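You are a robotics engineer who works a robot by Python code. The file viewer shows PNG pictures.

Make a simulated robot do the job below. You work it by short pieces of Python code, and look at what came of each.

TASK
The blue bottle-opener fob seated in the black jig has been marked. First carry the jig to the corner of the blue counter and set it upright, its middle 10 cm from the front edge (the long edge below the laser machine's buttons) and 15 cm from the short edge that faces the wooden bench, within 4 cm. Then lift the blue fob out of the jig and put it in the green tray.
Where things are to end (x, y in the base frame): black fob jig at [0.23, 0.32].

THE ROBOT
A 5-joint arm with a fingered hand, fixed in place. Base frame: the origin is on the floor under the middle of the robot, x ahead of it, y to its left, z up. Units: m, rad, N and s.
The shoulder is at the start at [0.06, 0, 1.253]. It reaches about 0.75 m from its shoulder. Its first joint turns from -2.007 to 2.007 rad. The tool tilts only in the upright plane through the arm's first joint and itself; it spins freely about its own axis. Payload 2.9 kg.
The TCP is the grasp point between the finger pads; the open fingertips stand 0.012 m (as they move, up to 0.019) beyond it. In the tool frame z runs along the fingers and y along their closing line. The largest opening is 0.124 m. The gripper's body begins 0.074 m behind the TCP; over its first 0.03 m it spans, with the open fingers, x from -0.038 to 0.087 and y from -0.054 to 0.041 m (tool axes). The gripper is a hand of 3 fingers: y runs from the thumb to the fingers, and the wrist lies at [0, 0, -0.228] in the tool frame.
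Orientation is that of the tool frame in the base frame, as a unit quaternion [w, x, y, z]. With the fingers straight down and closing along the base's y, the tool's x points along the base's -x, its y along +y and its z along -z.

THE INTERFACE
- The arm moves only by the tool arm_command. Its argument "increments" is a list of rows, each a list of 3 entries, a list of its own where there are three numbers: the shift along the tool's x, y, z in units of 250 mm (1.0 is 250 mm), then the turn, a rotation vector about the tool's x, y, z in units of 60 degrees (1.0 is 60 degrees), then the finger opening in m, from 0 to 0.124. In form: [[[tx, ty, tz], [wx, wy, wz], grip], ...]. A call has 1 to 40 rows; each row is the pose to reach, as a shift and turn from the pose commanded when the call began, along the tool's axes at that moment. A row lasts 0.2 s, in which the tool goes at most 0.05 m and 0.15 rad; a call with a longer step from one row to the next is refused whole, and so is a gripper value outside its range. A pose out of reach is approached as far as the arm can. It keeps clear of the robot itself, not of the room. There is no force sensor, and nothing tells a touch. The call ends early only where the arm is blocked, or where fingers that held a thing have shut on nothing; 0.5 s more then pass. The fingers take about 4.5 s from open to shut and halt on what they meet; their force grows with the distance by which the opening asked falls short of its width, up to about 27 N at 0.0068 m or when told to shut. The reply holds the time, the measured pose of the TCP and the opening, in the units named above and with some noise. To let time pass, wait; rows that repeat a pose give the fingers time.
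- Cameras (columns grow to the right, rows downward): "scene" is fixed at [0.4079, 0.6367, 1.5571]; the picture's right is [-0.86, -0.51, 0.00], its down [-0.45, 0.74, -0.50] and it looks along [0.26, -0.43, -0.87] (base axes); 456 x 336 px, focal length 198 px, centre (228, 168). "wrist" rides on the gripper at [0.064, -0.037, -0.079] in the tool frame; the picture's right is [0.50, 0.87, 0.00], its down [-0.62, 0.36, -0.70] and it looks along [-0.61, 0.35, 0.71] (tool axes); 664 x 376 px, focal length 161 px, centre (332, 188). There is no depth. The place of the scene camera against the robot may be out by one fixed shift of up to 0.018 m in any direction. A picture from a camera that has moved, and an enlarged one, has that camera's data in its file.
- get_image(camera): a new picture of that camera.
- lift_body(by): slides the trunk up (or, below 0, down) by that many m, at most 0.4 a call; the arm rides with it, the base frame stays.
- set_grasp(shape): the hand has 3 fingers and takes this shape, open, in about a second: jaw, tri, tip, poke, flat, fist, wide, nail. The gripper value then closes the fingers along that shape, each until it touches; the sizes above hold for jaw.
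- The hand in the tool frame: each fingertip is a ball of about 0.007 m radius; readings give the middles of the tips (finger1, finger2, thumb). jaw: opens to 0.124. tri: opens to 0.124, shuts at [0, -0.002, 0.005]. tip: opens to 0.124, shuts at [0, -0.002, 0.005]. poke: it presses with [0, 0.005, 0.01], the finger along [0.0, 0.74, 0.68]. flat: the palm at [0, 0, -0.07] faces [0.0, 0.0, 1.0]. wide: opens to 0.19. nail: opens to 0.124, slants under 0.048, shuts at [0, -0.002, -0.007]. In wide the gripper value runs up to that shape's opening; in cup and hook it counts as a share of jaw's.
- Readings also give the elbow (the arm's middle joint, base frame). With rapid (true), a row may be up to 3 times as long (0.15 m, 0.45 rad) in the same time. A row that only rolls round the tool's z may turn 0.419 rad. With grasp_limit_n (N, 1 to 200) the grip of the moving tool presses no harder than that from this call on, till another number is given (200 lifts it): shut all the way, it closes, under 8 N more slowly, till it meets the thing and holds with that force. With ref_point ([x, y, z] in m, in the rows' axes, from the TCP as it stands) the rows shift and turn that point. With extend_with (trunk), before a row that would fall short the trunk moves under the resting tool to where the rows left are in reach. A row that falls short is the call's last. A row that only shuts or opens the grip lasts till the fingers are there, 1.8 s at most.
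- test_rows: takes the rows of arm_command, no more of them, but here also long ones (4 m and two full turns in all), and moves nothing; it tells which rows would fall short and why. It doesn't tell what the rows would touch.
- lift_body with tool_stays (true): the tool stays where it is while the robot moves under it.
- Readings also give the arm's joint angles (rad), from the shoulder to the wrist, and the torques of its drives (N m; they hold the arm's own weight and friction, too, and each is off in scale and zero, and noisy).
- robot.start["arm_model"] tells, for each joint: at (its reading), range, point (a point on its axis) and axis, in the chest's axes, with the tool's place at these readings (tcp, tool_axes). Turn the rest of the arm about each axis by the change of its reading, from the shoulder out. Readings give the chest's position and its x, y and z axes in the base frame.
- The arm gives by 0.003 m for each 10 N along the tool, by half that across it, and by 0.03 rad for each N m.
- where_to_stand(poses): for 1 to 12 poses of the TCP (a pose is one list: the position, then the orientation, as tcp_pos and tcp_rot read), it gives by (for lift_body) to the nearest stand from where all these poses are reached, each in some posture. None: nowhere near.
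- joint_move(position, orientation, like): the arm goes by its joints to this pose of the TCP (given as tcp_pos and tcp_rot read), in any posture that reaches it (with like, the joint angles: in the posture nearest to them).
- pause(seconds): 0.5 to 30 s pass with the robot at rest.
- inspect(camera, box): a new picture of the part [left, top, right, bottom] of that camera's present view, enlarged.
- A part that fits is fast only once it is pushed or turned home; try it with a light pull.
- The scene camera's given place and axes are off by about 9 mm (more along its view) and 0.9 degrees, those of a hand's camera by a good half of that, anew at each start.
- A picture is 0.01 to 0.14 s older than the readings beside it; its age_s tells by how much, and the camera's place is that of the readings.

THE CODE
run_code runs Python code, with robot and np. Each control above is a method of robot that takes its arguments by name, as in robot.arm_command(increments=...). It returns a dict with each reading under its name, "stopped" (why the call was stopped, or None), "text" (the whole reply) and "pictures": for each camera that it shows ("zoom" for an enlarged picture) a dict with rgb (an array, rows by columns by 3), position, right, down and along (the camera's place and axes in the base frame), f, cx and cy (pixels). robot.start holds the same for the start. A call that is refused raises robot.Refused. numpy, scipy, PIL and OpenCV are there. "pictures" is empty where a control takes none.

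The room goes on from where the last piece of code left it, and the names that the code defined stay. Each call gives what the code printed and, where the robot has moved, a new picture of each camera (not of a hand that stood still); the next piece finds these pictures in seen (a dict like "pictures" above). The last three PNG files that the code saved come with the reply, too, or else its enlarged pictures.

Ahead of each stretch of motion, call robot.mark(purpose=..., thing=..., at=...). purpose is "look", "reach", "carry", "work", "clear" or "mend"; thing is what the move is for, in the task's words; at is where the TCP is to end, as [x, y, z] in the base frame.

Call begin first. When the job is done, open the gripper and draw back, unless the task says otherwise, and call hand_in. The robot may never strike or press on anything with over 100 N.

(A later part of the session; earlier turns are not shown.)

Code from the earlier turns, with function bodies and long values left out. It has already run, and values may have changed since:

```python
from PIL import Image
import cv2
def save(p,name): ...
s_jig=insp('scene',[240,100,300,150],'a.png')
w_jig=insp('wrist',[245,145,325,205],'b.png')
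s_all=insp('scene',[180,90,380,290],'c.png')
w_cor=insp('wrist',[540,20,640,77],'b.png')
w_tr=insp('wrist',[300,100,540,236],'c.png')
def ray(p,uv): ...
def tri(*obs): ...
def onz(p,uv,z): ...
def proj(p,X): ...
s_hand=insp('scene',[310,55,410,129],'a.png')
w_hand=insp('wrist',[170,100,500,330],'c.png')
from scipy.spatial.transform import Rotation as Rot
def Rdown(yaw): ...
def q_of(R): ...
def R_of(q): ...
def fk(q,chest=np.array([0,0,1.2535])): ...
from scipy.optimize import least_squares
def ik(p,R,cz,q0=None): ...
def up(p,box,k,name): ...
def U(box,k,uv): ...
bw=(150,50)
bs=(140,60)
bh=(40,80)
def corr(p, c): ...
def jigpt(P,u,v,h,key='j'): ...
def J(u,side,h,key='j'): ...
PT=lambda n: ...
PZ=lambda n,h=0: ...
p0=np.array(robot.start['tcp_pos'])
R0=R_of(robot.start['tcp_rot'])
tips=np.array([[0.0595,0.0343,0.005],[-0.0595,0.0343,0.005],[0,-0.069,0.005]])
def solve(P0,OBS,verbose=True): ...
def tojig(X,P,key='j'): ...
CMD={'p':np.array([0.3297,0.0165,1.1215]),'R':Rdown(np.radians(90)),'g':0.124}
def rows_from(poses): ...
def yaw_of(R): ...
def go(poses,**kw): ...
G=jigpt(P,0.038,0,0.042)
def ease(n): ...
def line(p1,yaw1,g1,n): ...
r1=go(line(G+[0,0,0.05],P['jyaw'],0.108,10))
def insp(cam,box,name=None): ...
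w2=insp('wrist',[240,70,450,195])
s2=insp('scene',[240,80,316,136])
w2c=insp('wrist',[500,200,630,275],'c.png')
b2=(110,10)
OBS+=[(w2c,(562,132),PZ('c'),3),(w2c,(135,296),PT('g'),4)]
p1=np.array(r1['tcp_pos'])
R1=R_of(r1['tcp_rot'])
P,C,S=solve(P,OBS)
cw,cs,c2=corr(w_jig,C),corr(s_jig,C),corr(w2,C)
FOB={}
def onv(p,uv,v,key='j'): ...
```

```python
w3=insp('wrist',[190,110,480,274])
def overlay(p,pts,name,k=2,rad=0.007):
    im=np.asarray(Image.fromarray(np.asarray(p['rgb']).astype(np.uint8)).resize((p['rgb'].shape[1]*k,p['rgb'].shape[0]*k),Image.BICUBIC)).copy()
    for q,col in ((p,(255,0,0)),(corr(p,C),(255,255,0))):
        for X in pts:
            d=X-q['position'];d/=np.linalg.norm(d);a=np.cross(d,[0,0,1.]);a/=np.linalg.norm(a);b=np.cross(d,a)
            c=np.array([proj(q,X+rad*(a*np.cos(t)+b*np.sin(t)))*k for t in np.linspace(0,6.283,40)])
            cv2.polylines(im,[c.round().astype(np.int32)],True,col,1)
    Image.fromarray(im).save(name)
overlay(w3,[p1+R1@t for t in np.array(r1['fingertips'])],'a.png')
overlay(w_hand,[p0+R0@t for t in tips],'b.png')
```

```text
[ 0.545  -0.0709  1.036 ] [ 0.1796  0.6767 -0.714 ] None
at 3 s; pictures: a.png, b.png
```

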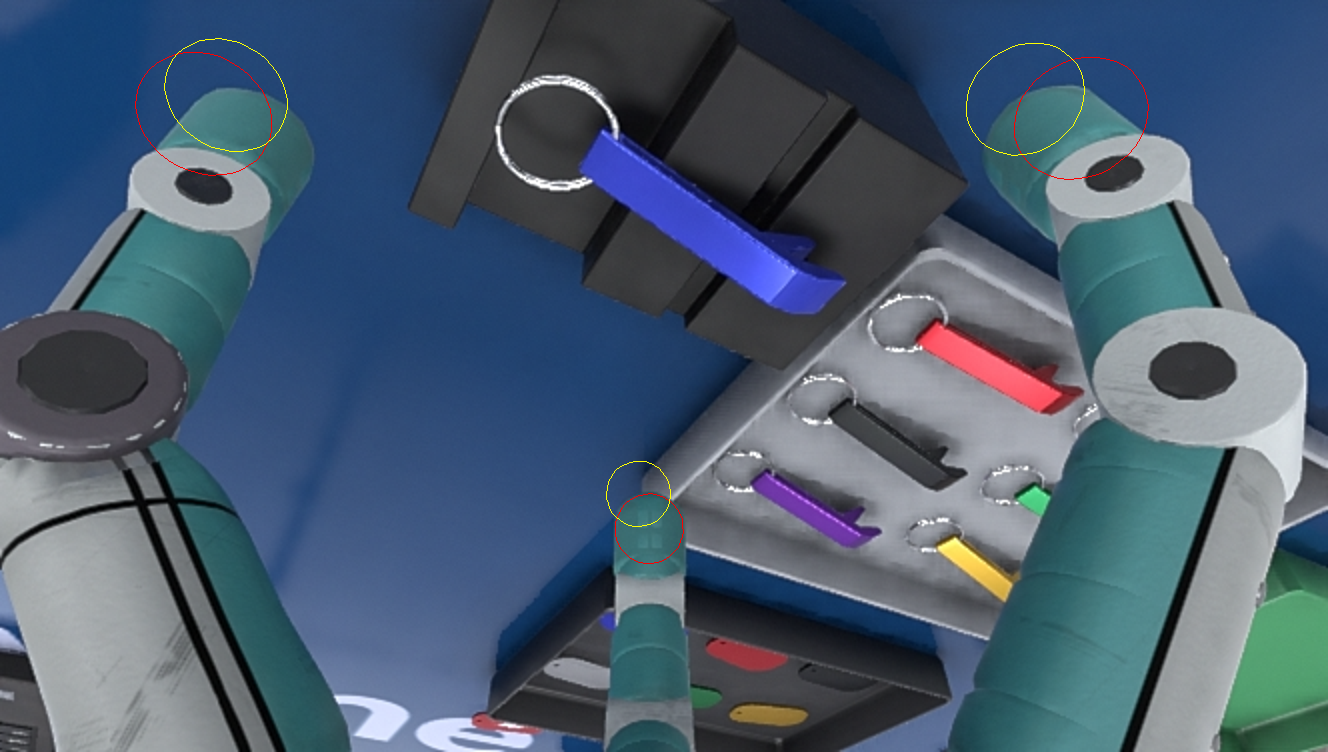

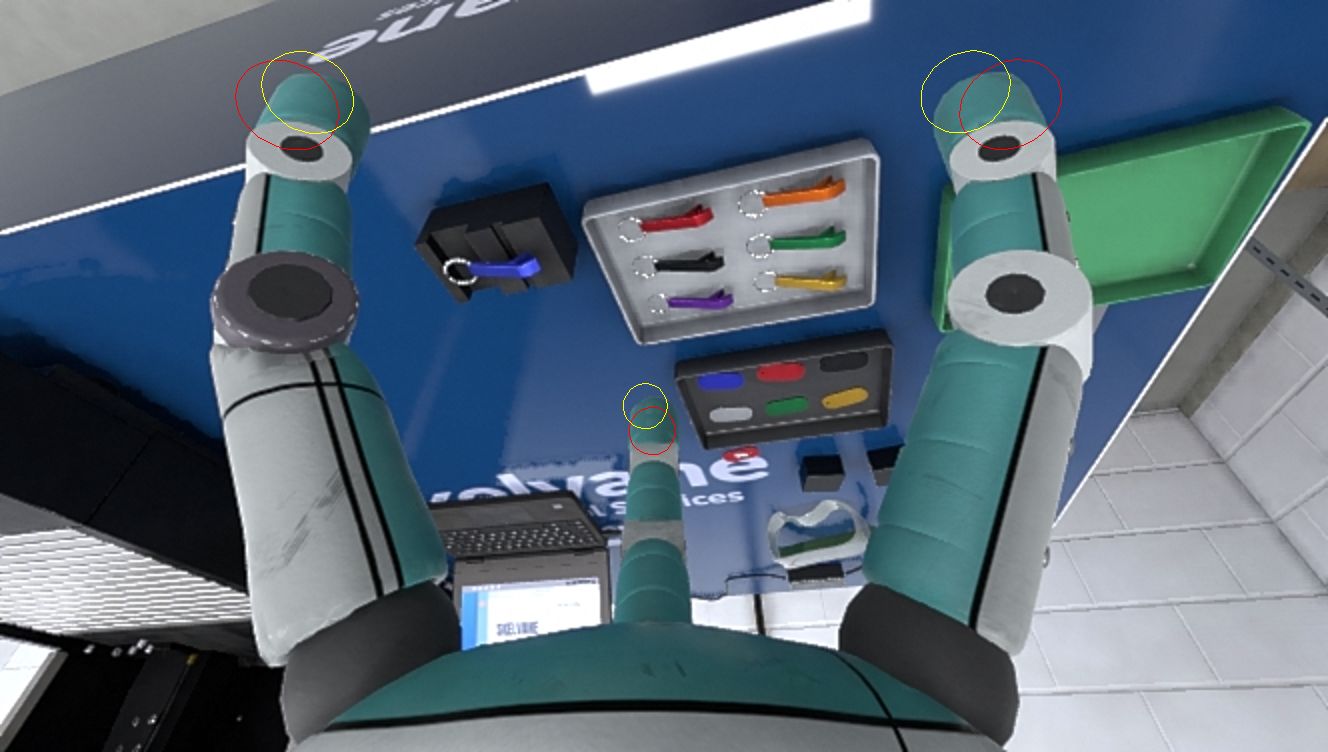

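```python
t=robot.test_rows(increments=[[[0,0,0],[0,0,0],0.108]]);print(t['text'],t.keys())
print([p1+R1@t for t in np.array(r1['fingertips'])])
g=robot.get_image(camera='wrist');print(g['text'],g.keys())
wa=insp('wrist',[190,115,300,177],'a.png')
wb=insp('wrist',[370,115,480,177],'b.png')
wc=insp('wrist',[277,205,387,267],'c.png')
```

```text
every row is in reach
fingertips at the last pose, as now bent (base frame): [[0.505, -0.015, 0.951], [0.578, 0.058, 0.951], [0.606, -0.043, 0.951]] dict_keys(['stopped', 'text', 'every row is in reach', 'fingertips at the last pose, as now bent (base frame)', 'pictures'])
[array([ 0.5057, -0.017 ,  0.9522]), array([0.5792, 0.0562, 0.9519]), array([ 0.6071, -0.0448,  0.9521])]
taken dict_keys(['stopped', 'text', 'taken', 'pictures'])
[ 0.545  -0.0709  1.036 ] [ 0.1796  0.6767 -0.714 ] None
[ 0.545  -0.0709  1.036 ] [ 0.1796  0.6767 -0.714 ] None
[ 0.545  -0.0709  1.036 ] [ 0.1796  0.6767 -0.714 ] None
at 3 s; pictures: scene, wrist, a.png, b.png, c.png
```

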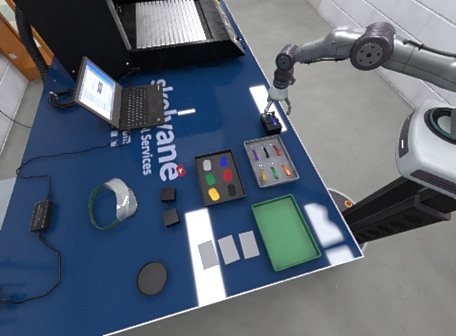

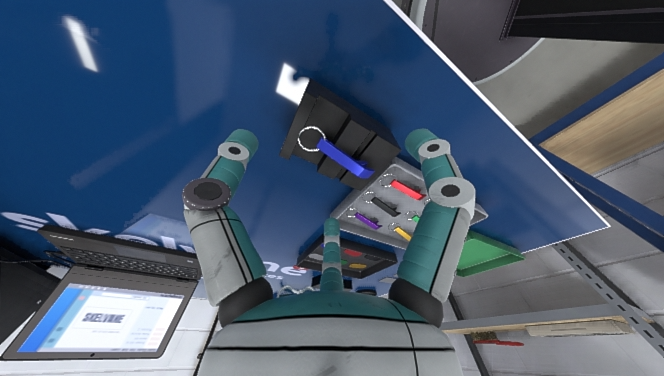

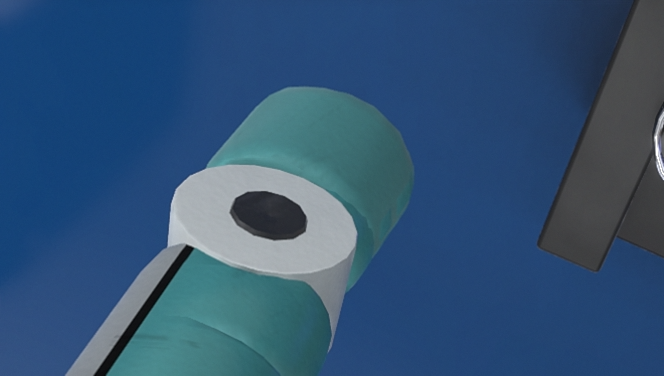

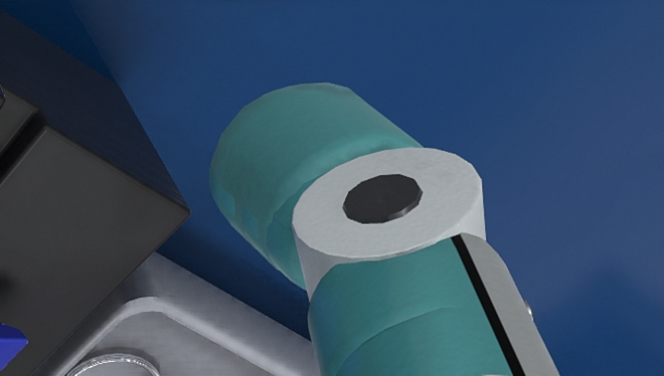

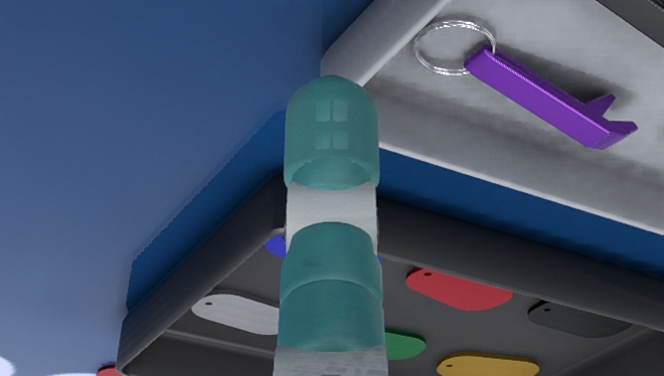

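```python
print(fk(r1['joint angles'])[0],fk(robot.start['joint angles'])[0])
d0=np.array([0.3298,0.016,1.1214])-p0
d1=np.array([0.563,0.0,0.9565])-p1
for p in (w_jig,w_cor,w_tr,w_hand): p['position']=p['position']+d0
for p in (w2,w2c,w3): p['position']=p['position']+d1
OBS=[o for o in OBS if o[0] is not s2 and o[0] is not s_hand]
for t,uv,uw in zip(tips,[(623,610),(102,417),(463,250)],[(985,113),(653,421),(320,115)]):
    X=p0+d0+R0@t
    OBS.append((s_hand,U(bh,3,uv),(lambda P,X=X:X),2))
    OBS.append((w_hand,(uw[0]/2,uw[1]/2),(lambda P,X=X:X),2.5))
for t,uv,uw in zip(np.array(r1['fingertips']),[(560,608),(133,694),(211,377)],[(1050,146),(650,528),(250,148)]):
    X=p1+d1+R1@t
    OBS.append((s2,U((100,0),3,uv),(lambda P,X=X:X),3))
P,C,S=solve(P,OBS)
print(S.fun[-66:].round(1))
print('tcp in jig',tojig(p1+d1,P))
```

```text
[ 0.5624 -0.0027  0.9581] [0.3297 0.0152 1.122 ]
{'jx': (0.5571, 0.0005), 'jy': (0.0107, 0.0005), 'jyaw': (2.3726, 0.0028), 'zt': (0.8612, 0.0009), 'L': (0.1004, 0.0003), 'W': (0.0647, 0.0002), 'H': (0.0448, 0.0004), 'u1': (0.0101, 0.0002), 'u2': (0.0417, 0.0003), 'u3': (0.0626, 0.0003), 'u4': (0.0705, 0.0003), 'h1': (0.0329, 0.0005), 'h2': (0.0397, 0.0005), 'cx': (0.0535, 0.0011), 'cy': (0.3504, 0.0012), 'gx': (0.1828, 0.0014), 'gy': (0.4291, 0.0017), 'gz': (0.8847, 0.0017)}
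{'s': array([ 0.0054, -0.0013, -0.0168, -0.0119, -0.0053, -0.0088]), 'w': array([-0.0009,  0.0007, -0.0084, -0.0044,  0.0103, -0.0093])} rms 0.5769808711840225
[-0.5 -0.3  0.4 -0.3 -0.2  0.   0.9  0.1 -0.1  0.3  0.7  0.2 -0.8  0.1
 -1.5 -0.6  0.7 -0.1  0.4 -0.5 -0.5  0.2  0.6  0.1 -0.5  0.1  0.7 -0.5
  0.5 -0.2 -0.   0.6 -0.5 -0.3 -0.3 -0.4 -0.6 -0.2 -1.7  1.2  0.2 -0.6
 -1.  -0.5  1.3 -0.4 -0.1 -0.8 -0.2 -0.4  0.7 -1.4  1.  -0.1  0.4 -0.1
 -1.4 -1.  -0.4 -0.7 -0.3  0.2 -2.8 -0.7  1.7 -1.6]
tcp in jig [ 0.0385 -0.0036  0.0953]
at 3 s; pictures: none, as the robot has not moved
```

```python
G=jigpt(P,0.038,0,0.037);print(G)
robot.mark(purpose='reach',thing='black fob jig',at=[float(a) for a in G])
ps=line(G,P['jyaw'],0.10,4)
ps+=[(G,ps[-1][1],0.064)]
r2=go(ps,grasp_limit_n=20)
```

```text
[0.5658 0.0022 0.8982]
clock: 5.7
tcp_pos: [0.5657, 0.0015, 0.8986]
tcp_rot: [-0.001, -0.391, 0.92, 0.0]
opening: 0.0715
shape: jaw
fingertips: [[0.0379, 0.022, 0.005], [-0.0352, 0.0198, 0.0049], [0.0, -0.0431, 0.0053]]
joint angles: [-0.002, 1.588, 0.0, 0.518, 0.0, 1.033, -2.372]
joint torques: [-0.25, -12.5, 0.17, -3.36, 0.0, 0.0, -0.02]
elbow: [0.3566, 0.001, 1.2169]
joints allow a turn about the tool's z of: [5.236, -0.524]
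trunk travel left (down, up): [-0.794, 0.196]
chest position: [0.0031, 0.0029, 1.2523]
chest axes: [[1.0, 0.0, -0.0016], [0.0, 1.0, -0.0011], [0.0016, 0.0011, 1.0]]
stopped: None cmd [0.5658 0.0022 0.8982]
at 6 s; pictures: scene, wrist
```

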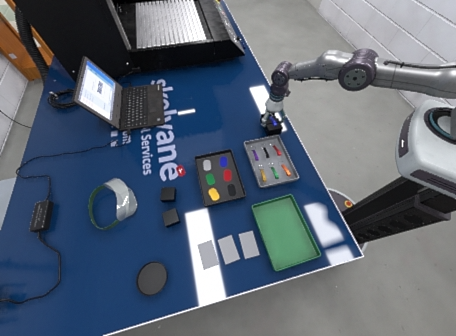

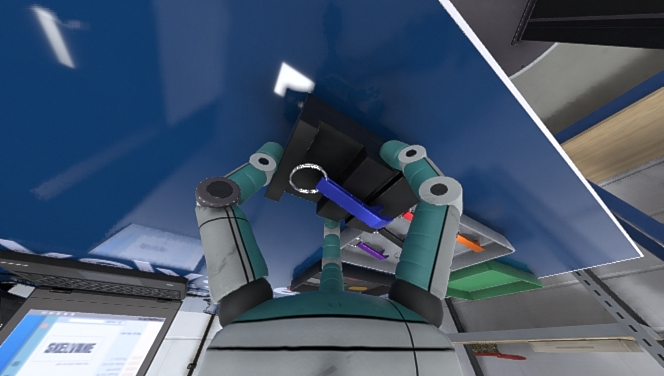

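```python
w4=insp('wrist',[200,85,470,238])
s4=insp('scene',[240,90,316,146])
def jigedges(P,key='j'):
    prof=[(0,0),(0,P['H']),(P['u1'],P['H']),(P['u1'],P['h1']),(P['u2'],P['h1']),(P['u2'],P['H']),(P['u3'],P['H']),(P['u3'],P['h2']),(P['u4'],P['h2']),(P['u4'],P['H']),(P['L'],P['H']),(P['L'],0)]
    return [jigpt(P,u,s*P['W']/2,h,key) for u,h in prof for s in (-1,1)]
def show(p,pts,name,k=2):
    a=np.asarray(Image.fromarray(np.asarray(p['rgb']).astype(np.uint8)).resize((p['rgb'].shape[1]*k,p['rgb'].shape[0]*k),Image.BICUBIC)).astype(float)
    im=(255*(a/255)**0.6).astype(np.uint8).copy()
    q=corr(p,C)
    for X in pts: cv2.circle(im,tuple(int(round(a)) for a in proj(q,X)*k),2,(255,255,0),-1)
    Image.fromarray(im).save(name)
show(w4,jigedges(P),'a.png');show(s4,jigedges(P),'b.png')
```

```text
[ 0.548  -0.0703  0.9776] [ 0.1682  0.68   -0.7137] None
[0.4079 0.6367 1.5571] [ 0.2572 -0.4293 -0.8658] None
at 6 s; pictures: a.png, b.png
```

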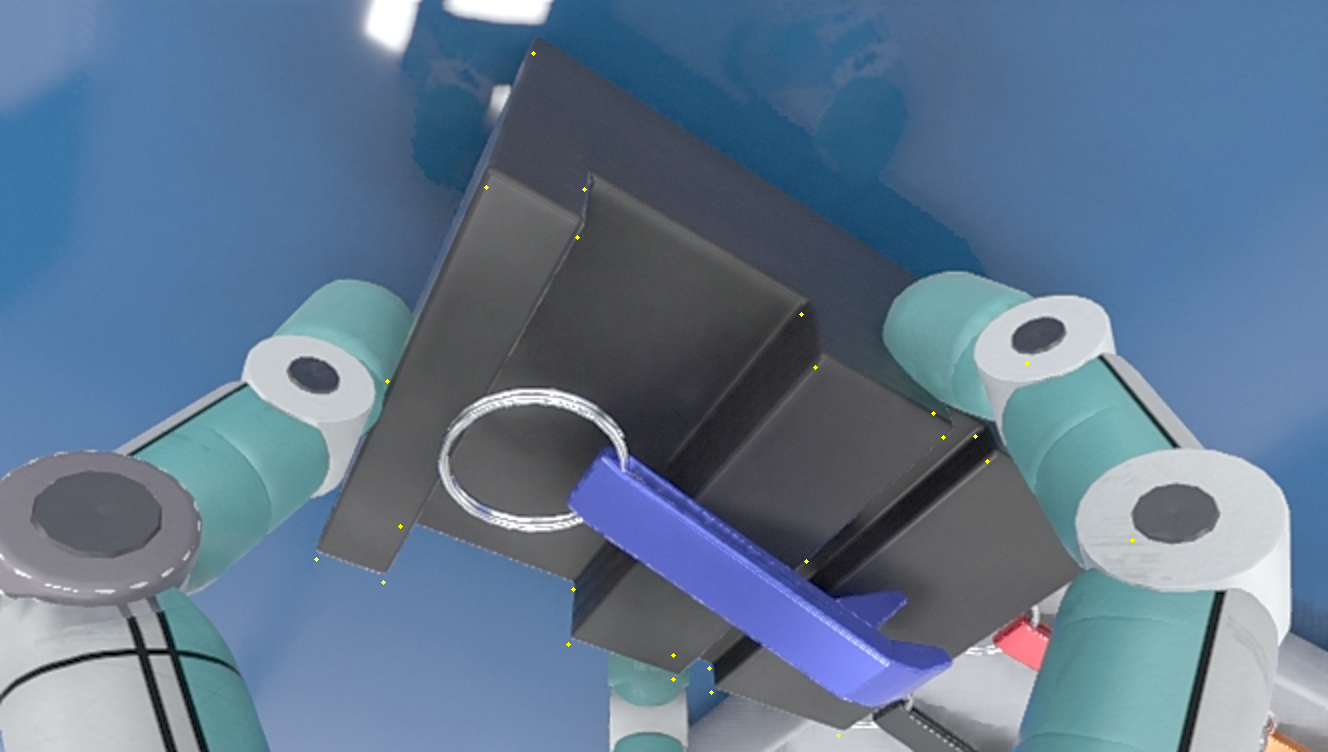

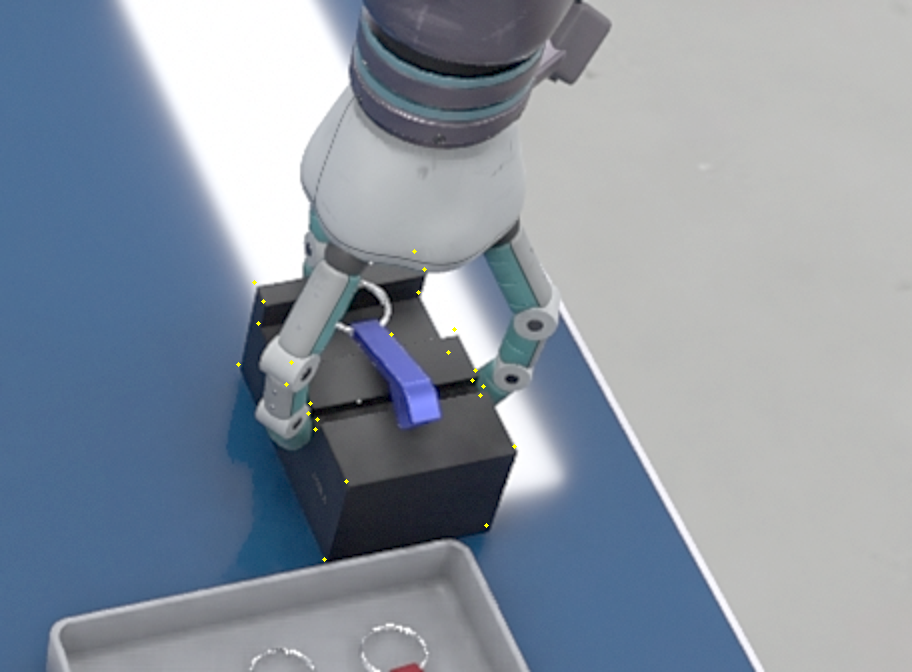

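```python
yawT=np.radians(135.5)
eu=np.array([np.cos(yawT),np.sin(yawT),0]);ev=np.array([np.sin(yawT),-np.cos(yawT),0])
T=np.array([0.2285,0.3155,G[2]])-eu*0.0125+ev*0.001
print(T)
robot.mark(purpose='carry',thing='black fob jig',at=[float(a) for a in T])
r3=go(line(G+[-0.003,0,0.05],P['jyaw'],0.064,5))
w5=insp('wrist',[200,85,470,238])
s5=insp('scene',[240,90,316,146])
dd=np.array([-0.003,0,0.05])
show(w5,[x+dd for x in jigedges(P)],'a.png');show(s5,[x+dd for x in jigedges(P)],'b.png')
```

```text
[0.2381 0.3075 0.8982]
clock: 7.2
tcp_pos: [0.5624, 0.0016, 0.9473]
tcp_rot: [0.0, -0.391, 0.92, -0.001]
opening: 0.0686
shape: jaw
fingertips: [[0.0379, 0.022, 0.005], [-0.0352, 0.0198, 0.0049], [0.0, -0.0389, 0.0051]]
joint angles: [-0.002, 1.381, 0.0, 0.787, 0.0, 0.972, -2.374]
joint torques: [-0.23, -12.34, 0.12, -3.49, 0.0, 0.08, -0.03]
elbow: [0.3542, 0.0019, 1.2759]
joints allow a turn about the tool's z of: [5.236, -0.524]
trunk travel left (down, up): [-0.794, 0.196]
chest position: [0.0031, 0.0029, 1.2523]
chest axes: [[1.0, 0.0, -0.0016], [0.0, 1.0, -0.0011], [0.0016, 0.0011, 1.0]]
stopped: None cmd [0.5628 0.0022 0.9482]
[ 0.5437 -0.0703  1.0259] [ 0.1705  0.6793 -0.7138] None
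[0.4079 0.6367 1.5571] [ 0.2572 -0.4293 -0.8658] None
at 7 s; pictures: scene, wrist, a.png, b.png
```

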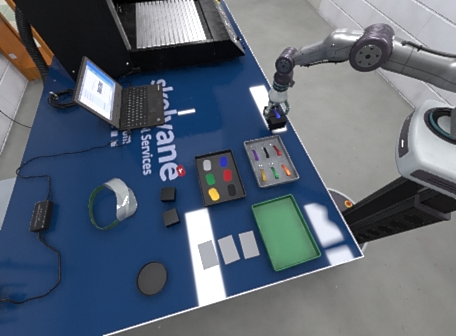

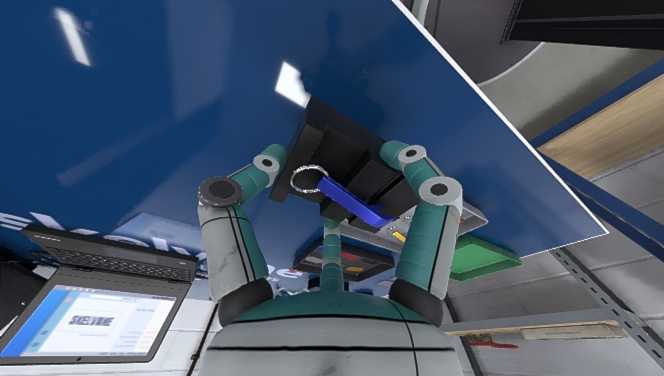

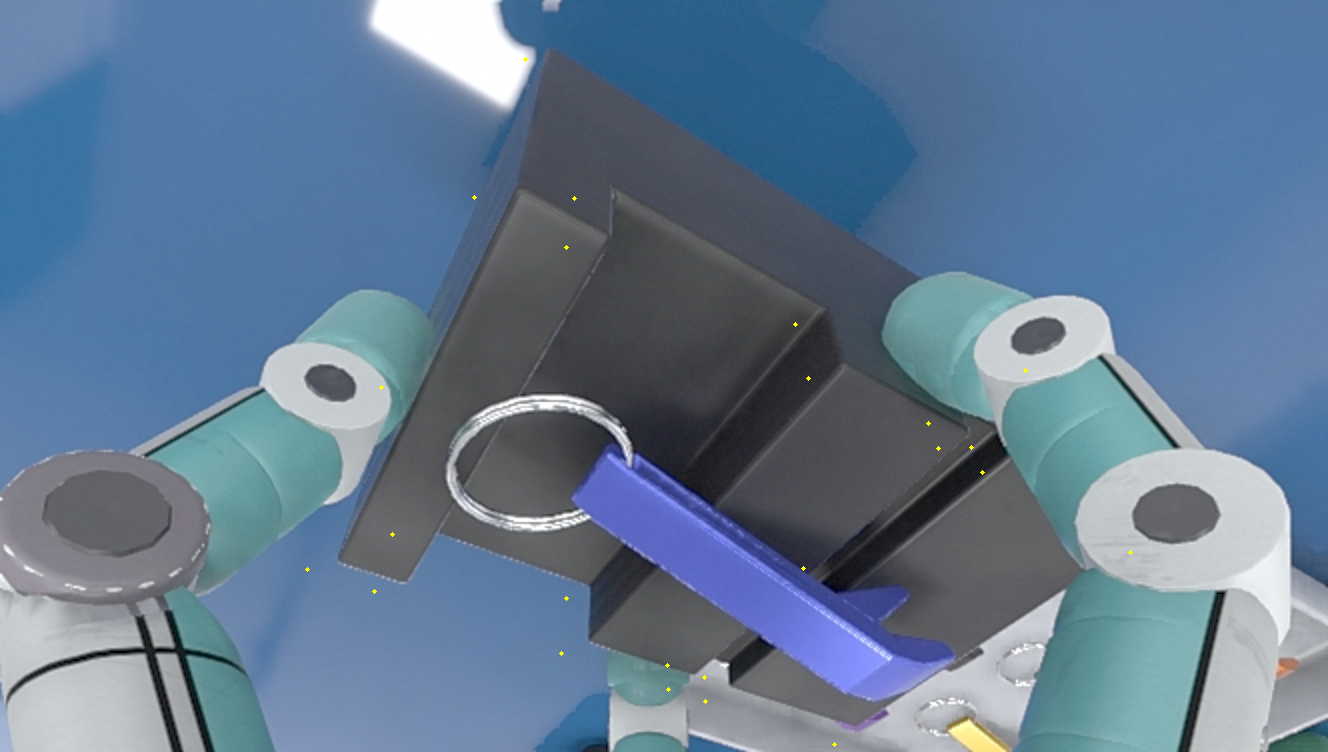

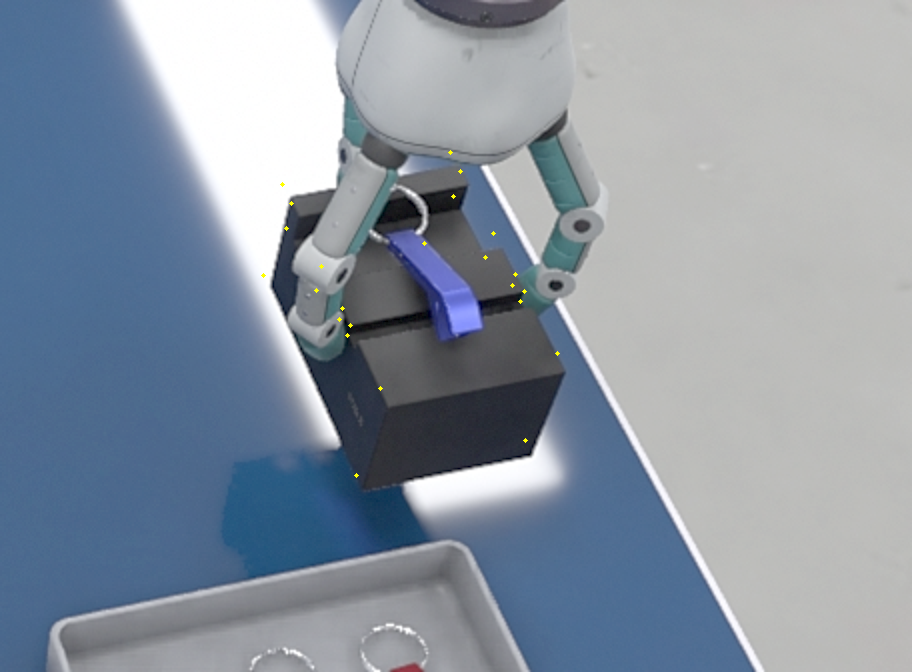

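```python
def jl(u,s,h): return np.array([(P[u] if isinstance(u,str) else u)-P['L']/2,-s*P['W']/2,P[h] if isinstance(h,str) else h])
def fitpose(obs,x0):
    def f(x):
        R=Rot.from_euler('ZYX',x[3:]).as_matrix()
        return np.concatenate([proj(corr(p,C),x[:3]+R@X)-np.array(uv) for p,uv,X in obs])
    s=least_squares(f,x0);print('pos',s.x[:3],'ypr',np.degrees(s.x[3:]),'rms',np.sqrt(np.mean(s.fun**2)));return s.x
keys=[(0,-1,0),(0,-1,'H'),(0,1,'H'),('u1',1,'H'),('u1',-1,'h1'),('u2',-1,'h1'),('u2',-1,'H'),('u2',1,'H'),('u4',1,'H'),('L',1,'H')]
a4=[(537,37),(492,168),(317,552),(386,573),(592,172),(807,301),(822,353),(572,636),(716,686),(846,729)]
a5=[(550,48),(520,187),(338,561),(407,583),(614,186),(825,311),(843,363),(589,639),(730,683),(856,724)]
x4=fitpose([(w4,(u/2,v/2),jl(*k)) for (u,v),k in zip(a4,keys)],[.557,.01,.861,2.37,0,0])
x5=fitpose([(w5,(u/2,v/2),jl(*k)) for (u,v),k in zip(a5,keys)],[.557,.01,.91,2.37,0,0])
print(x4[:3]-r2['tcp_pos'],x5[:3]-r3['tcp_pos'])
import time
time.sleep(1.0)
w6=insp('wrist',[200,85,470,238])
g5=cv2.cvtColor(w5['rgb'].astype(np.uint8),cv2.COLOR_RGB2GRAY);g6=cv2.cvtColor(w6['rgb'].astype(np.uint8),cv2.COLOR_RGB2GRAY)
pts=(np.array(a5)/2).astype(np.float32)
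n,st,_=cv2.calcOpticalFlowPyrLK(g5,g6,pts,None);print(n-pts)
```

```text
pos [0.5559 0.0091 0.8611] ypr [135.9812   0.0471  -0.0781] rms 0.5667941415785808
pos [0.5505 0.0104 0.9086] ypr [136.0023   1.6446  -0.0292] rms 0.5372744376637354
[-0.0098  0.0076 -0.0375] [-0.0119  0.0088 -0.0387]
[ 0.5437 -0.0703  1.0259] [ 0.1705  0.6793 -0.7138] None
[[ 0.1975 -0.05  ]
 [ 0.1306 -0.281 ]
 [ 0.0733 -0.0972]
 [-0.0421 -0.1212]
 [-0.0342 -0.1021]
 [-0.1096  0.2218]
 [-0.1596 -0.0889]
 [ 0.1001 -0.1815]
 [ 0.0551 -0.0038]
 [-0.2923 -0.1072]]
at 7 s; pictures: 051_zoom.png
```

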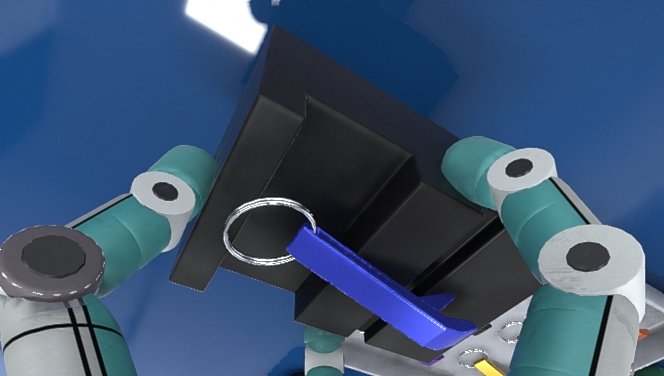

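```python
s6=insp('scene',[240,185,370,281])
w7=insp('wrist',[440,215,560,283])
off=x5[:3]-np.array(r3['tcp_pos'])
Pt=dict(P);Pt.update(jx=0.2285,jy=0.3155)
rim=[onz(corr(s_all,C),uv,0.8845) for uv in [(180,192),(249,175),(297,281),(219,305)]]
print(np.array(rim));print([tojig(x,Pt) for x in rim])
show(s6,jigedges(Pt)+rim,'a.png');show(w7,rim,'b.png')
```

```text
[0.4079 0.6367 1.5571] [ 0.2572 -0.4293 -0.8658] None
[ 0.5437 -0.0703  1.0259] [ 0.1705  0.6793 -0.7138] None
[[0.4513 0.3944 0.8845]
 [0.3401 0.2806 0.8845]
 [0.1801 0.4333 0.8845]
 [0.2886 0.547  0.8845]]
[array([-0.055 ,  0.2116,  0.0233]), array([-0.0543,  0.0525,  0.0233]), array([0.1669, 0.051 , 0.0233]), array([0.168 , 0.2081, 0.0233])]
at 7 s; pictures: a.png, b.png
```

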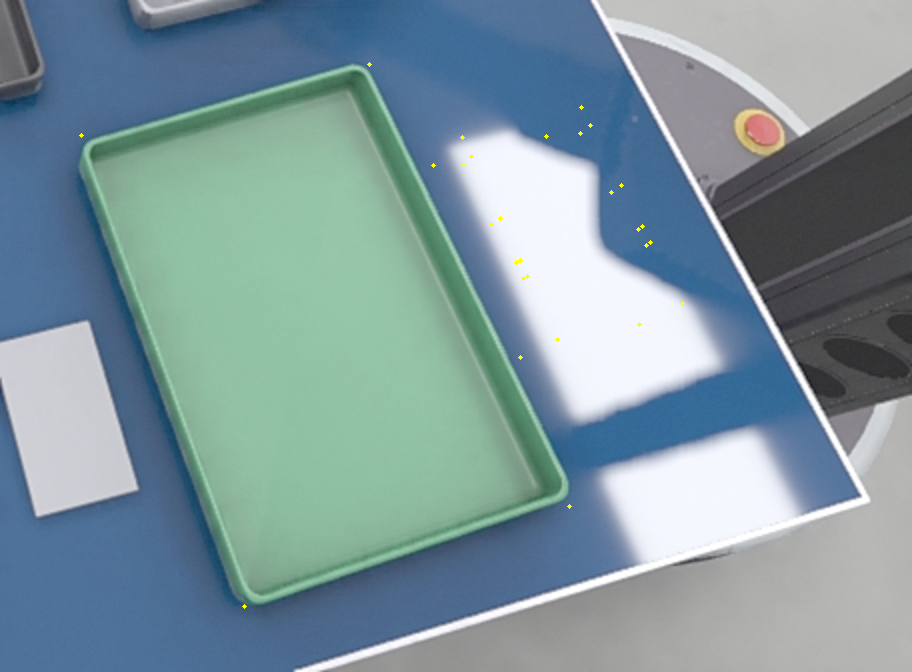

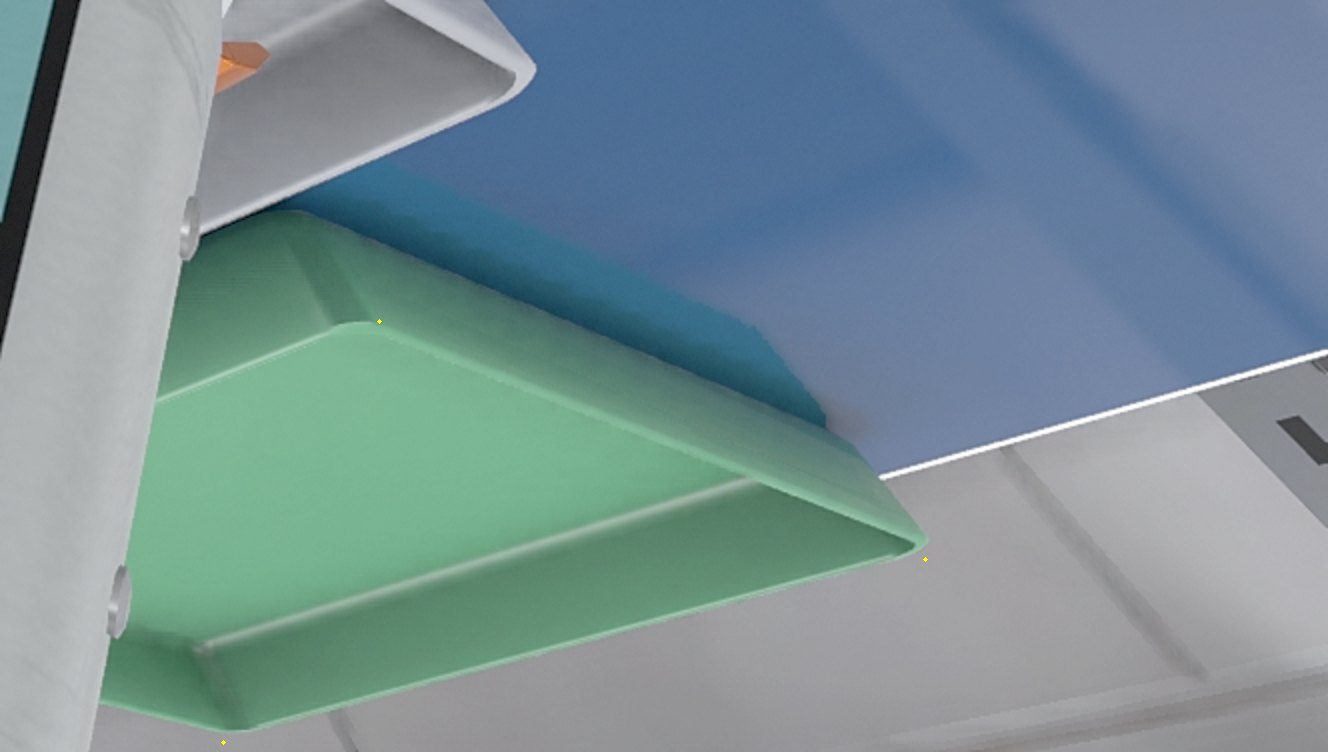

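```python
T=np.array([0.2293-off[0],0.3168-off[1],0.8992])
robot.mark(purpose='carry',thing='black fob jig',at=[float(a) for a in T])
pa=CMD['p'].copy()
sh=np.r_[ease(17),np.ones(4)];sv=np.r_[np.zeros(13),ease(8)]
ps=[(np.r_[pa[:2]+(T-pa)[:2]*a,pa[2]+(T[2]-pa[2])*b],CMD['R'],0.064) for a,b in zip(sh,sv)]
t=robot.test_rows(increments=rows_from(ps));print(t['text'])
if 'every row is in reach' in t['text']:
    r4=go(ps)
    w8=insp('wrist',[200,85,470,238])
    s8=insp('scene',[285,180,385,254])
    show(w8,[],'a.png');show(s8,[],'b.png')
```

```text
every row is in reach
fingertips at the last pose, as now bent (base frame): [[0.199, 0.296, 0.894], [0.251, 0.347, 0.894], [0.27, 0.28, 0.894]]
clock: 12.6
tcp_pos: [0.2413, 0.3084, 0.8991]
tcp_rot: [0.001, -0.391, 0.92, 0.0]
opening: 0.0692
shape: jaw
fingertips: [[0.0379, 0.022, 0.005], [-0.0352, 0.0198, 0.0049], [0.0006, -0.0408, 0.0054]]
joint angles: [-1.035, 1.145, 0.0, 1.817, 0.0, 0.176, -1.339]
joint torques: [-0.14, -10.05, 0.12, -1.16, 0.03, -0.07, -0.01]
elbow: [0.2041, 0.2403, 1.3451]
joints allow a turn about the tool's z of: [4.189, -1.571]
trunk travel left (down, up): [-0.794, 0.196]
chest position: [0.0007, 0.0034, 1.2529]
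chest axes: [[1.0, 0.0, -0.0001], [0.0, 1.0, -0.0027], [0.0001, 0.0027, 1.0]]
stopped: None cmd [0.2412 0.308  0.8992]
[0.2211 0.2362 0.9775] [ 0.1703  0.6801 -0.713 ] None
[0.4079 0.6367 1.5571] [ 0.2572 -0.4293 -0.8658] None
at 13 s; pictures: scene, wrist, a.png, b.png
```

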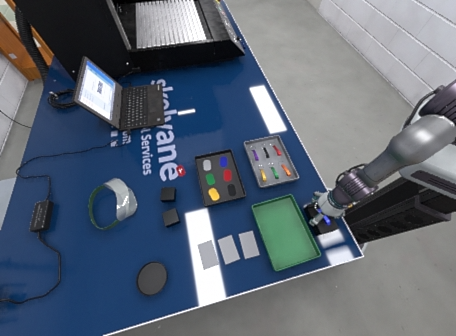

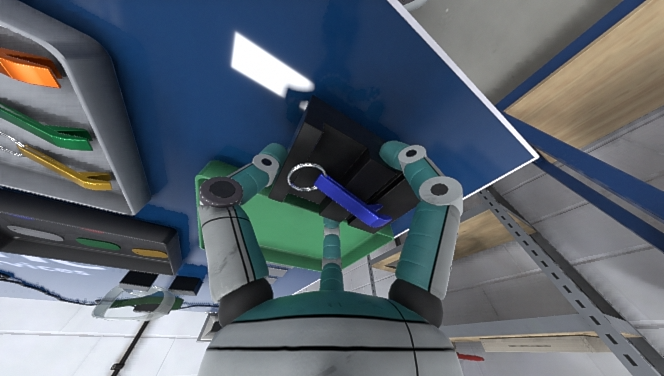

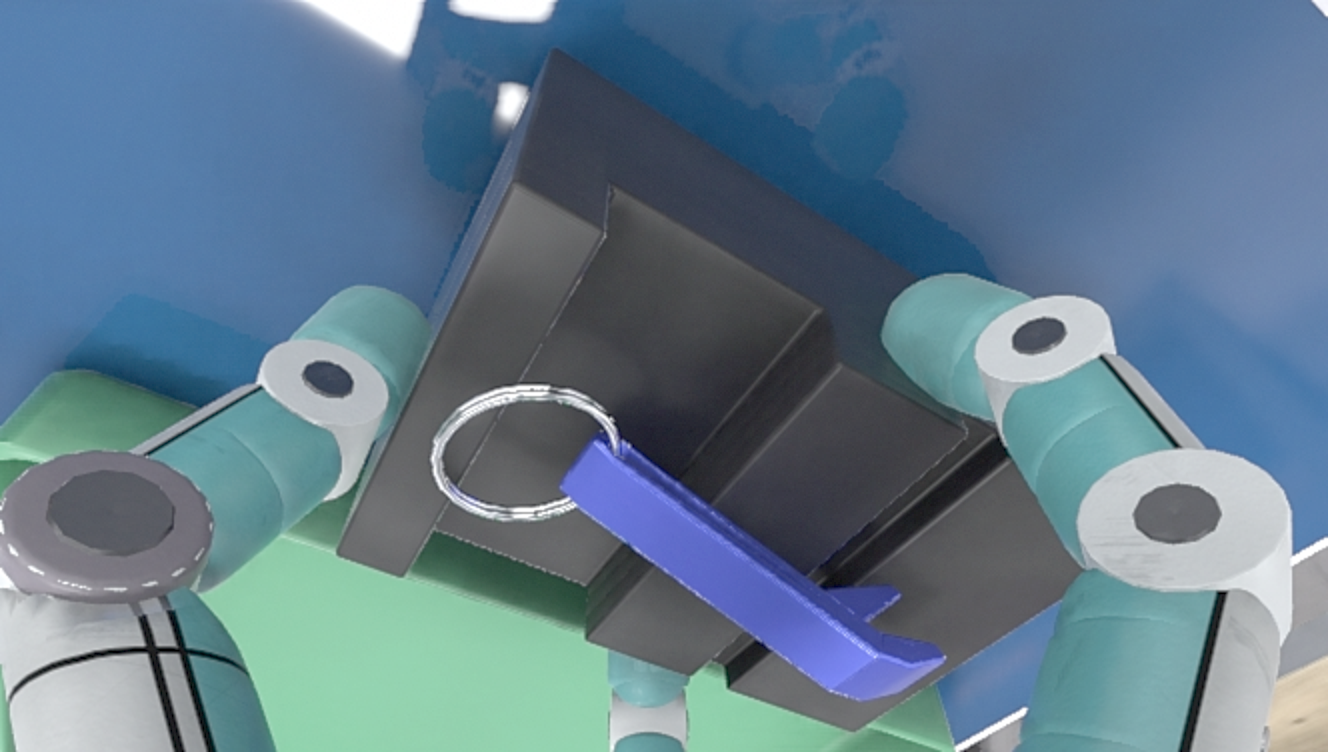

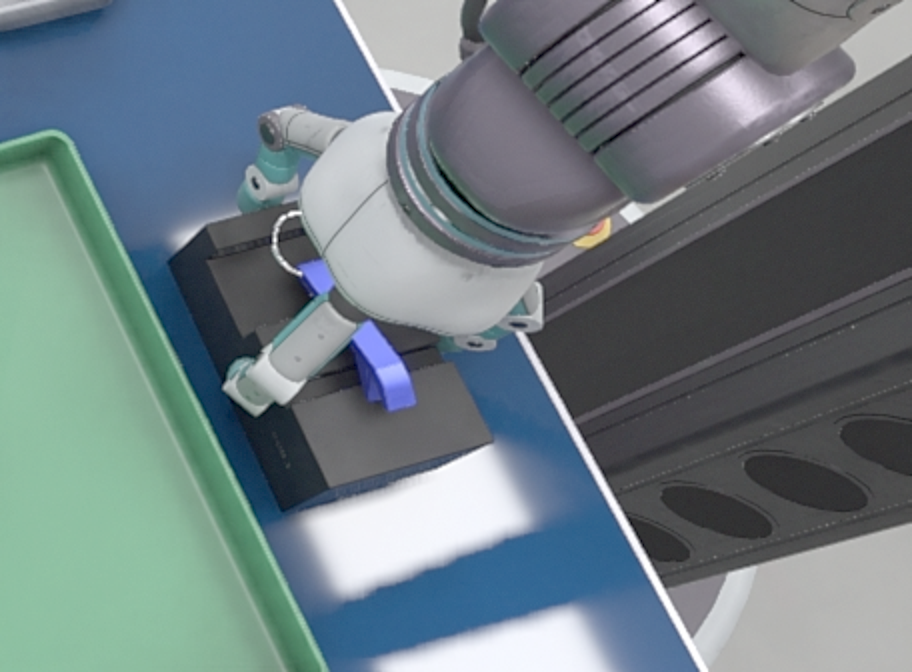

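```python
a8=[(553,46),(514,182),(335,554),(403,577),(611,184),(823,310),(838,363),(585,637),(727,684),(855,730)]
x8=fitpose([(w8,(u/2,v/2),jl(*k)) for (u,v),k in zip(a8,keys)],[.23,.317,.861,2.37,0,0])
print(x8[:3]-r4['tcp_pos'])
w9=insp('wrist',[380,0,664,230],'a.png')
up(w8,(200,170,500,370),4,'b.png')
up(s8,(120,90,260,230),6,'c.png')
```

```text
pos [0.2274 0.3171 0.8606] ypr [136.0591   0.2503   0.4122] rms 0.5713045770868986
[-0.0139  0.0087 -0.0385]
[0.2211 0.2362 0.9775] [ 0.1703  0.6801 -0.713 ] None
at 13 s; pictures: a.png, b.png, c.png
```

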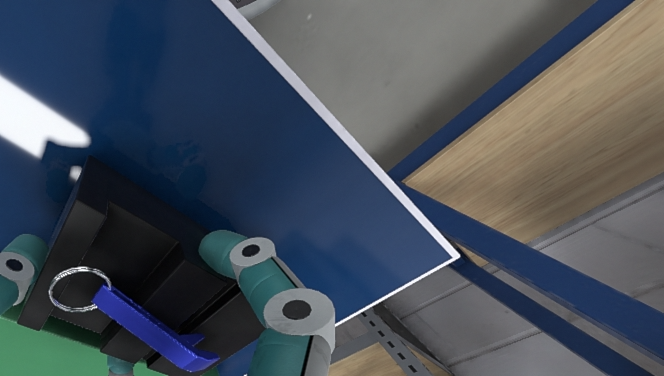

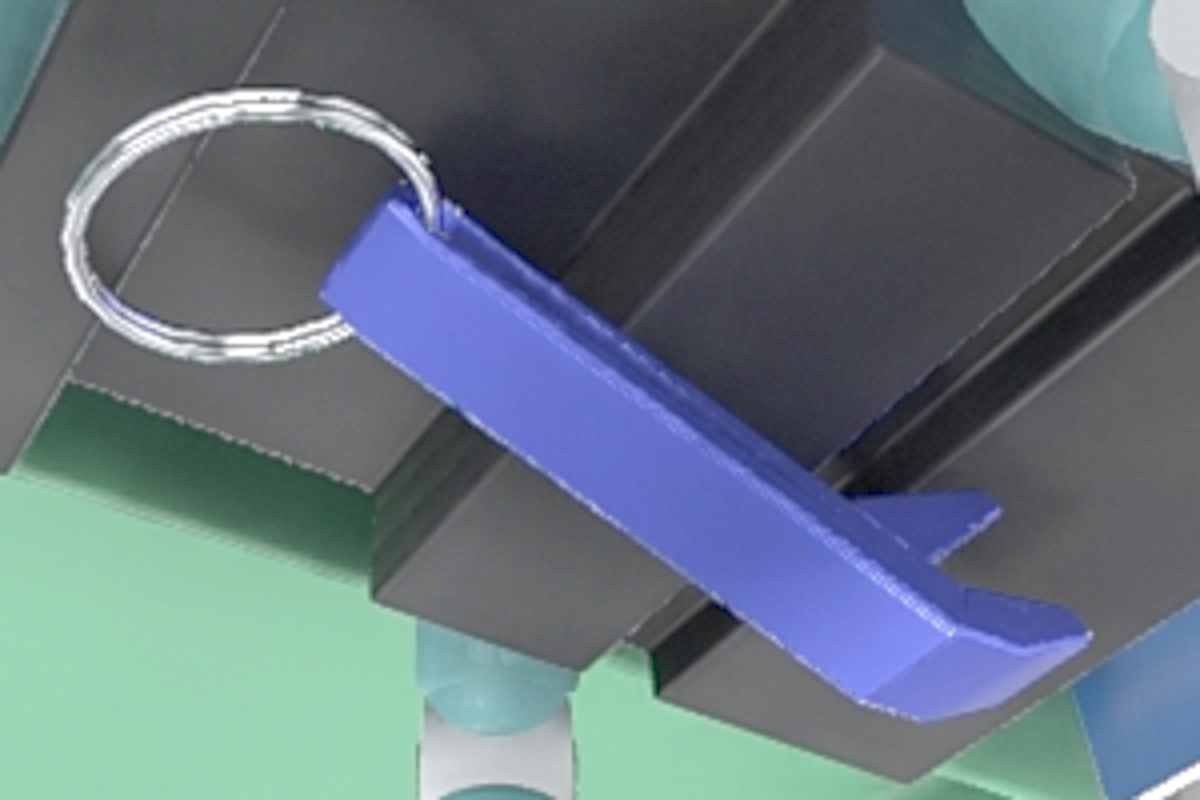

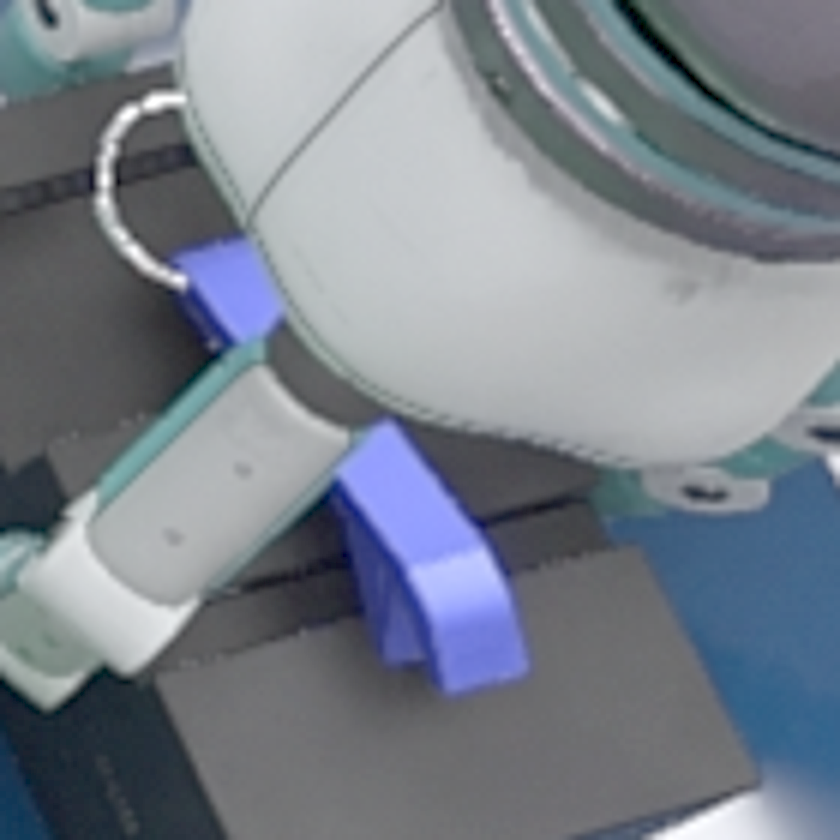

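```python
P.update(kx=x8[0],ky=x8[1],kyaw=x8[3])
c9=corr(w9,C)
cc,ce1,ce2=[onz(c9,uv,0.8608) for uv in [(461,257),(228,0),(335,326)]]
print(cc,ce1,ce2)
for e in (ce1,ce2):
    d=(e-cc)[:2];d/=np.linalg.norm(d);v=x8[:2]-cc[:2];print('dist',abs(d[0]*v[1]-d[1]*v[0]))
c8,cs8=corr(w8,C),corr(s8,C)
b8=(200,170);bs8=(120,90)
for n,a,b in [('tail far',(320,295),(175,257)),('knee near',(953,632),(483,540)),('knee far',(862,700),(410,566)),('end near',(1092,635),(529,673)),('end far',(990,708),(449,697))]:
    X,e=tri((c8,U(b8,4,a)),(cs8,U(bs8,6,b)));print(n,X,tojig(X,P,'k'),e)
# fit fob rigid pose from the wrist view only
fo=[('tail near',(390,196)),('tail far',(320,295)),('knee near',(953,632)),('knee far',(862,700)),('end near',(1092,635)),('end far',(990,708))]
fc=np.array([0.055,0,0.052])
def fobpt(x,X):
    Y=fc+x[:3]+Rot.from_euler('ZY',x[3:5]).apply(X-fc);return Y
def f(x): return np.concatenate([proj(c8,jigpt(P,*fobpt(x,FOB[n]),'k'))-U(b8,4,uv) for n,uv in fo])
s=least_squares(f,np.zeros(5));print(s.x,s.fun)
for n in FOB: print(n,fobpt(s.x,FOB[n]))
for uv in [(405,182),(460,212),(625,335),(760,435),(845,495),(985,488),(1002,510),(932,563),(965,590),(1065,603),(600,352),(800,512)]: print('side',uv,onv(c8,U(b8,4,uv),-0.005+s.x[1],'k'))
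```

```text
[0.0569 0.3539 0.8608] [0.1869 0.2284 0.8608] [0.1056 0.4019 0.8608]
dist 0.09190984841205369
dist 0.14589057240236675
tail far [0.2479 0.2989 0.9075] [0.0228 0.0012 0.0463] [0.0009, 0.0009]
knee near [0.2097 0.3225 0.9245] [ 0.0667 -0.0083  0.0632] [0.0018, 0.0018]
knee far [0.2161 0.3299 0.9242] [0.0672 0.0014 0.0629] [0.0018, 0.0018]
end near [0.199  0.333  0.9194] [ 0.0817 -0.0083  0.0582] [0.0022, 0.0022]
end far [0.2063 0.3407 0.9197] [0.0818 0.0024 0.0584] [0.0022, 0.0022]
[-0.0054 -0.001  -0.0003  0.0129 -0.0435] [ 0.3416 -0.5812 -0.0019  0.3911 -0.2357  0.4196 -0.8324  0.8608 -0.2173
  0.1112  0.9927 -1.2734]
ring [ 0.0151 -0.0018  0.0436]
tail near [ 0.0228 -0.0066  0.0435]
tail far [0.0228 0.0035 0.0441]
knee near [ 0.0671 -0.0056  0.0613]
knee far [0.0672 0.0043 0.0613]
end near [ 0.0816 -0.0057  0.0564]
end far [0.0817 0.0045 0.0565]
side (405, 182) [ 0.024 -0.006  0.041]
side (460, 212) [ 0.0283 -0.006   0.0415]
side (625, 335) [ 0.0413 -0.006   0.0465]
side (760, 435) [ 0.0522 -0.006   0.0506]
side (845, 495) [ 0.0592 -0.006   0.0529]
side (985, 488) [ 0.0741 -0.006   0.0459]
side (1002, 510) [ 0.0754 -0.006   0.0475]
side (932, 563) [ 0.0663 -0.006   0.056 ]
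side (965, 590) [ 0.069  -0.006   0.0573]
side (1065, 603) [ 0.0794 -0.006   0.0545]
side (600, 352) [ 0.0391 -0.006   0.0492]
side (800, 512) [ 0.0547 -0.006   0.0563]
at 13 s; pictures: none, as the robot has not moved
```

```python
F=jigpt(P,0.063,-0.0012+0.0036,0.0595,'k');yawF=P['kyaw']+0.01-np.pi/2
pa=CMD['p'].copy();ya=yaw_of(CMD['R'])
pre=F+[0,0,0.018]
n=16
sv=np.r_[ease(5),np.ones(n-5)]
w=np.r_[0,0,0.3,0.7,np.ones(n-6),0.7,0.3];sh=np.cumsum(w)/w.sum()
sg=np.r_[np.zeros(5),np.linspace(0,1,n-6)[1:],1,1]
path=[(np.r_[pa[:2]+(pre-pa)[:2]*a,pa[2]+(pre[2]-pa[2])*b],Rdown(ya+(yawF-ya)*a),0.092+(0.048-0.092)*c) for a,b,c in zip(sh,sv,sg)]
print(len(path),np.diff(sh).max()*(yawF-ya),F)
t=robot.test_rows(increments=rows_from(path));print(t['text'])
if 'every row is in reach' in t['text']:
    robot.mark(purpose='clear',thing='black fob jig',at=[float(a) for a in pa])
    r5=go([(pa,CMD['R'],0.092)])
    if r5['opening']>0.084:
        robot.mark(purpose='reach',thing='blue bottle-opener fob',at=[float(a) for a in F])
        r6=go(path)
        w10=insp('wrist',[200,85,470,238])
        s10=insp('scene',[285,180,385,254])
        show(w10,jigedges(P,'k'),'a.png');show(s10,jigedges(P,'k'),'b.png')
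```

```text
16 -0.1298929853270105 [0.2198 0.3277 0.9207]
every row is in reach
fingertips at the last pose, as now bent (base frame): [[0.207, 0.37, 0.933], [0.259, 0.318, 0.933], [0.192, 0.298, 0.933]]
clock: 13.8
tcp_pos: [0.2414, 0.3084, 0.8992]
tcp_rot: [0.001, -0.391, 0.92, 0.0]
opening: 0.093
shape: jaw
fingertips: [[0.0457, 0.0277, 0.005], [-0.0462, 0.0257, 0.0044], [-0.0001, -0.0532, 0.0049]]
joint angles: [-1.035, 1.143, 0.0, 1.817, 0.0, 0.176, -1.339]
joint torques: [-0.22, -9.82, 0.15, -1.04, 0.02, 0.0, -0.03]
elbow: [0.2041, 0.2403, 1.3451]
joints allow a turn about the tool's z of: [4.189, -1.571]
trunk travel left (down, up): [-0.794, 0.196]
chest position: [0.0007, 0.0034, 1.2529]
chest axes: [[1.0, 0.0, -0.0001], [0.0, 1.0, -0.0027], [0.0001, 0.0027, 1.0]]
stopped: None cmd [0.2412 0.308  0.8992]
clock: 17.3
tcp_pos: [0.2201, 0.3273, 0.9377]
tcp_rot: [0.001, 0.369, 0.929, -0.001]
opening: 0.048
shape: jaw
fingertips: [[0.0252, 0.0153, 0.0048], [-0.0263, 0.0153, 0.0052], [-0.0003, -0.0306, 0.0043]]
joint angles: [-1.115, 1.03, 0.0, 1.838, 0.0, 0.272, 0.302]
joint torques: [-0.39, -9.36, 0.07, -1.28, 0.02, -0.06, -0.07]
elbow: [0.1772, 0.2402, 1.3734]
joints allow a turn about the tool's z of: [2.618, -3.316]
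trunk travel left (down, up): [-0.794, 0.196]
chest position: [0.0005, 0.0035, 1.2529]
chest axes: [[1.0, 0.0, 0.0], [0.0, 1.0, -0.0028], [0.0, 0.0028, 1.0]]
stopped: None cmd [0.2198 0.3277 0.9387]
[0.146  0.3453 1.0169] [ 0.6836 -0.1629 -0.7115] None
[0.4079 0.6367 1.5571] [ 0.2572 -0.4293 -0.8658] None
at 17 s; pictures: scene, wrist, a.png, b.png
```

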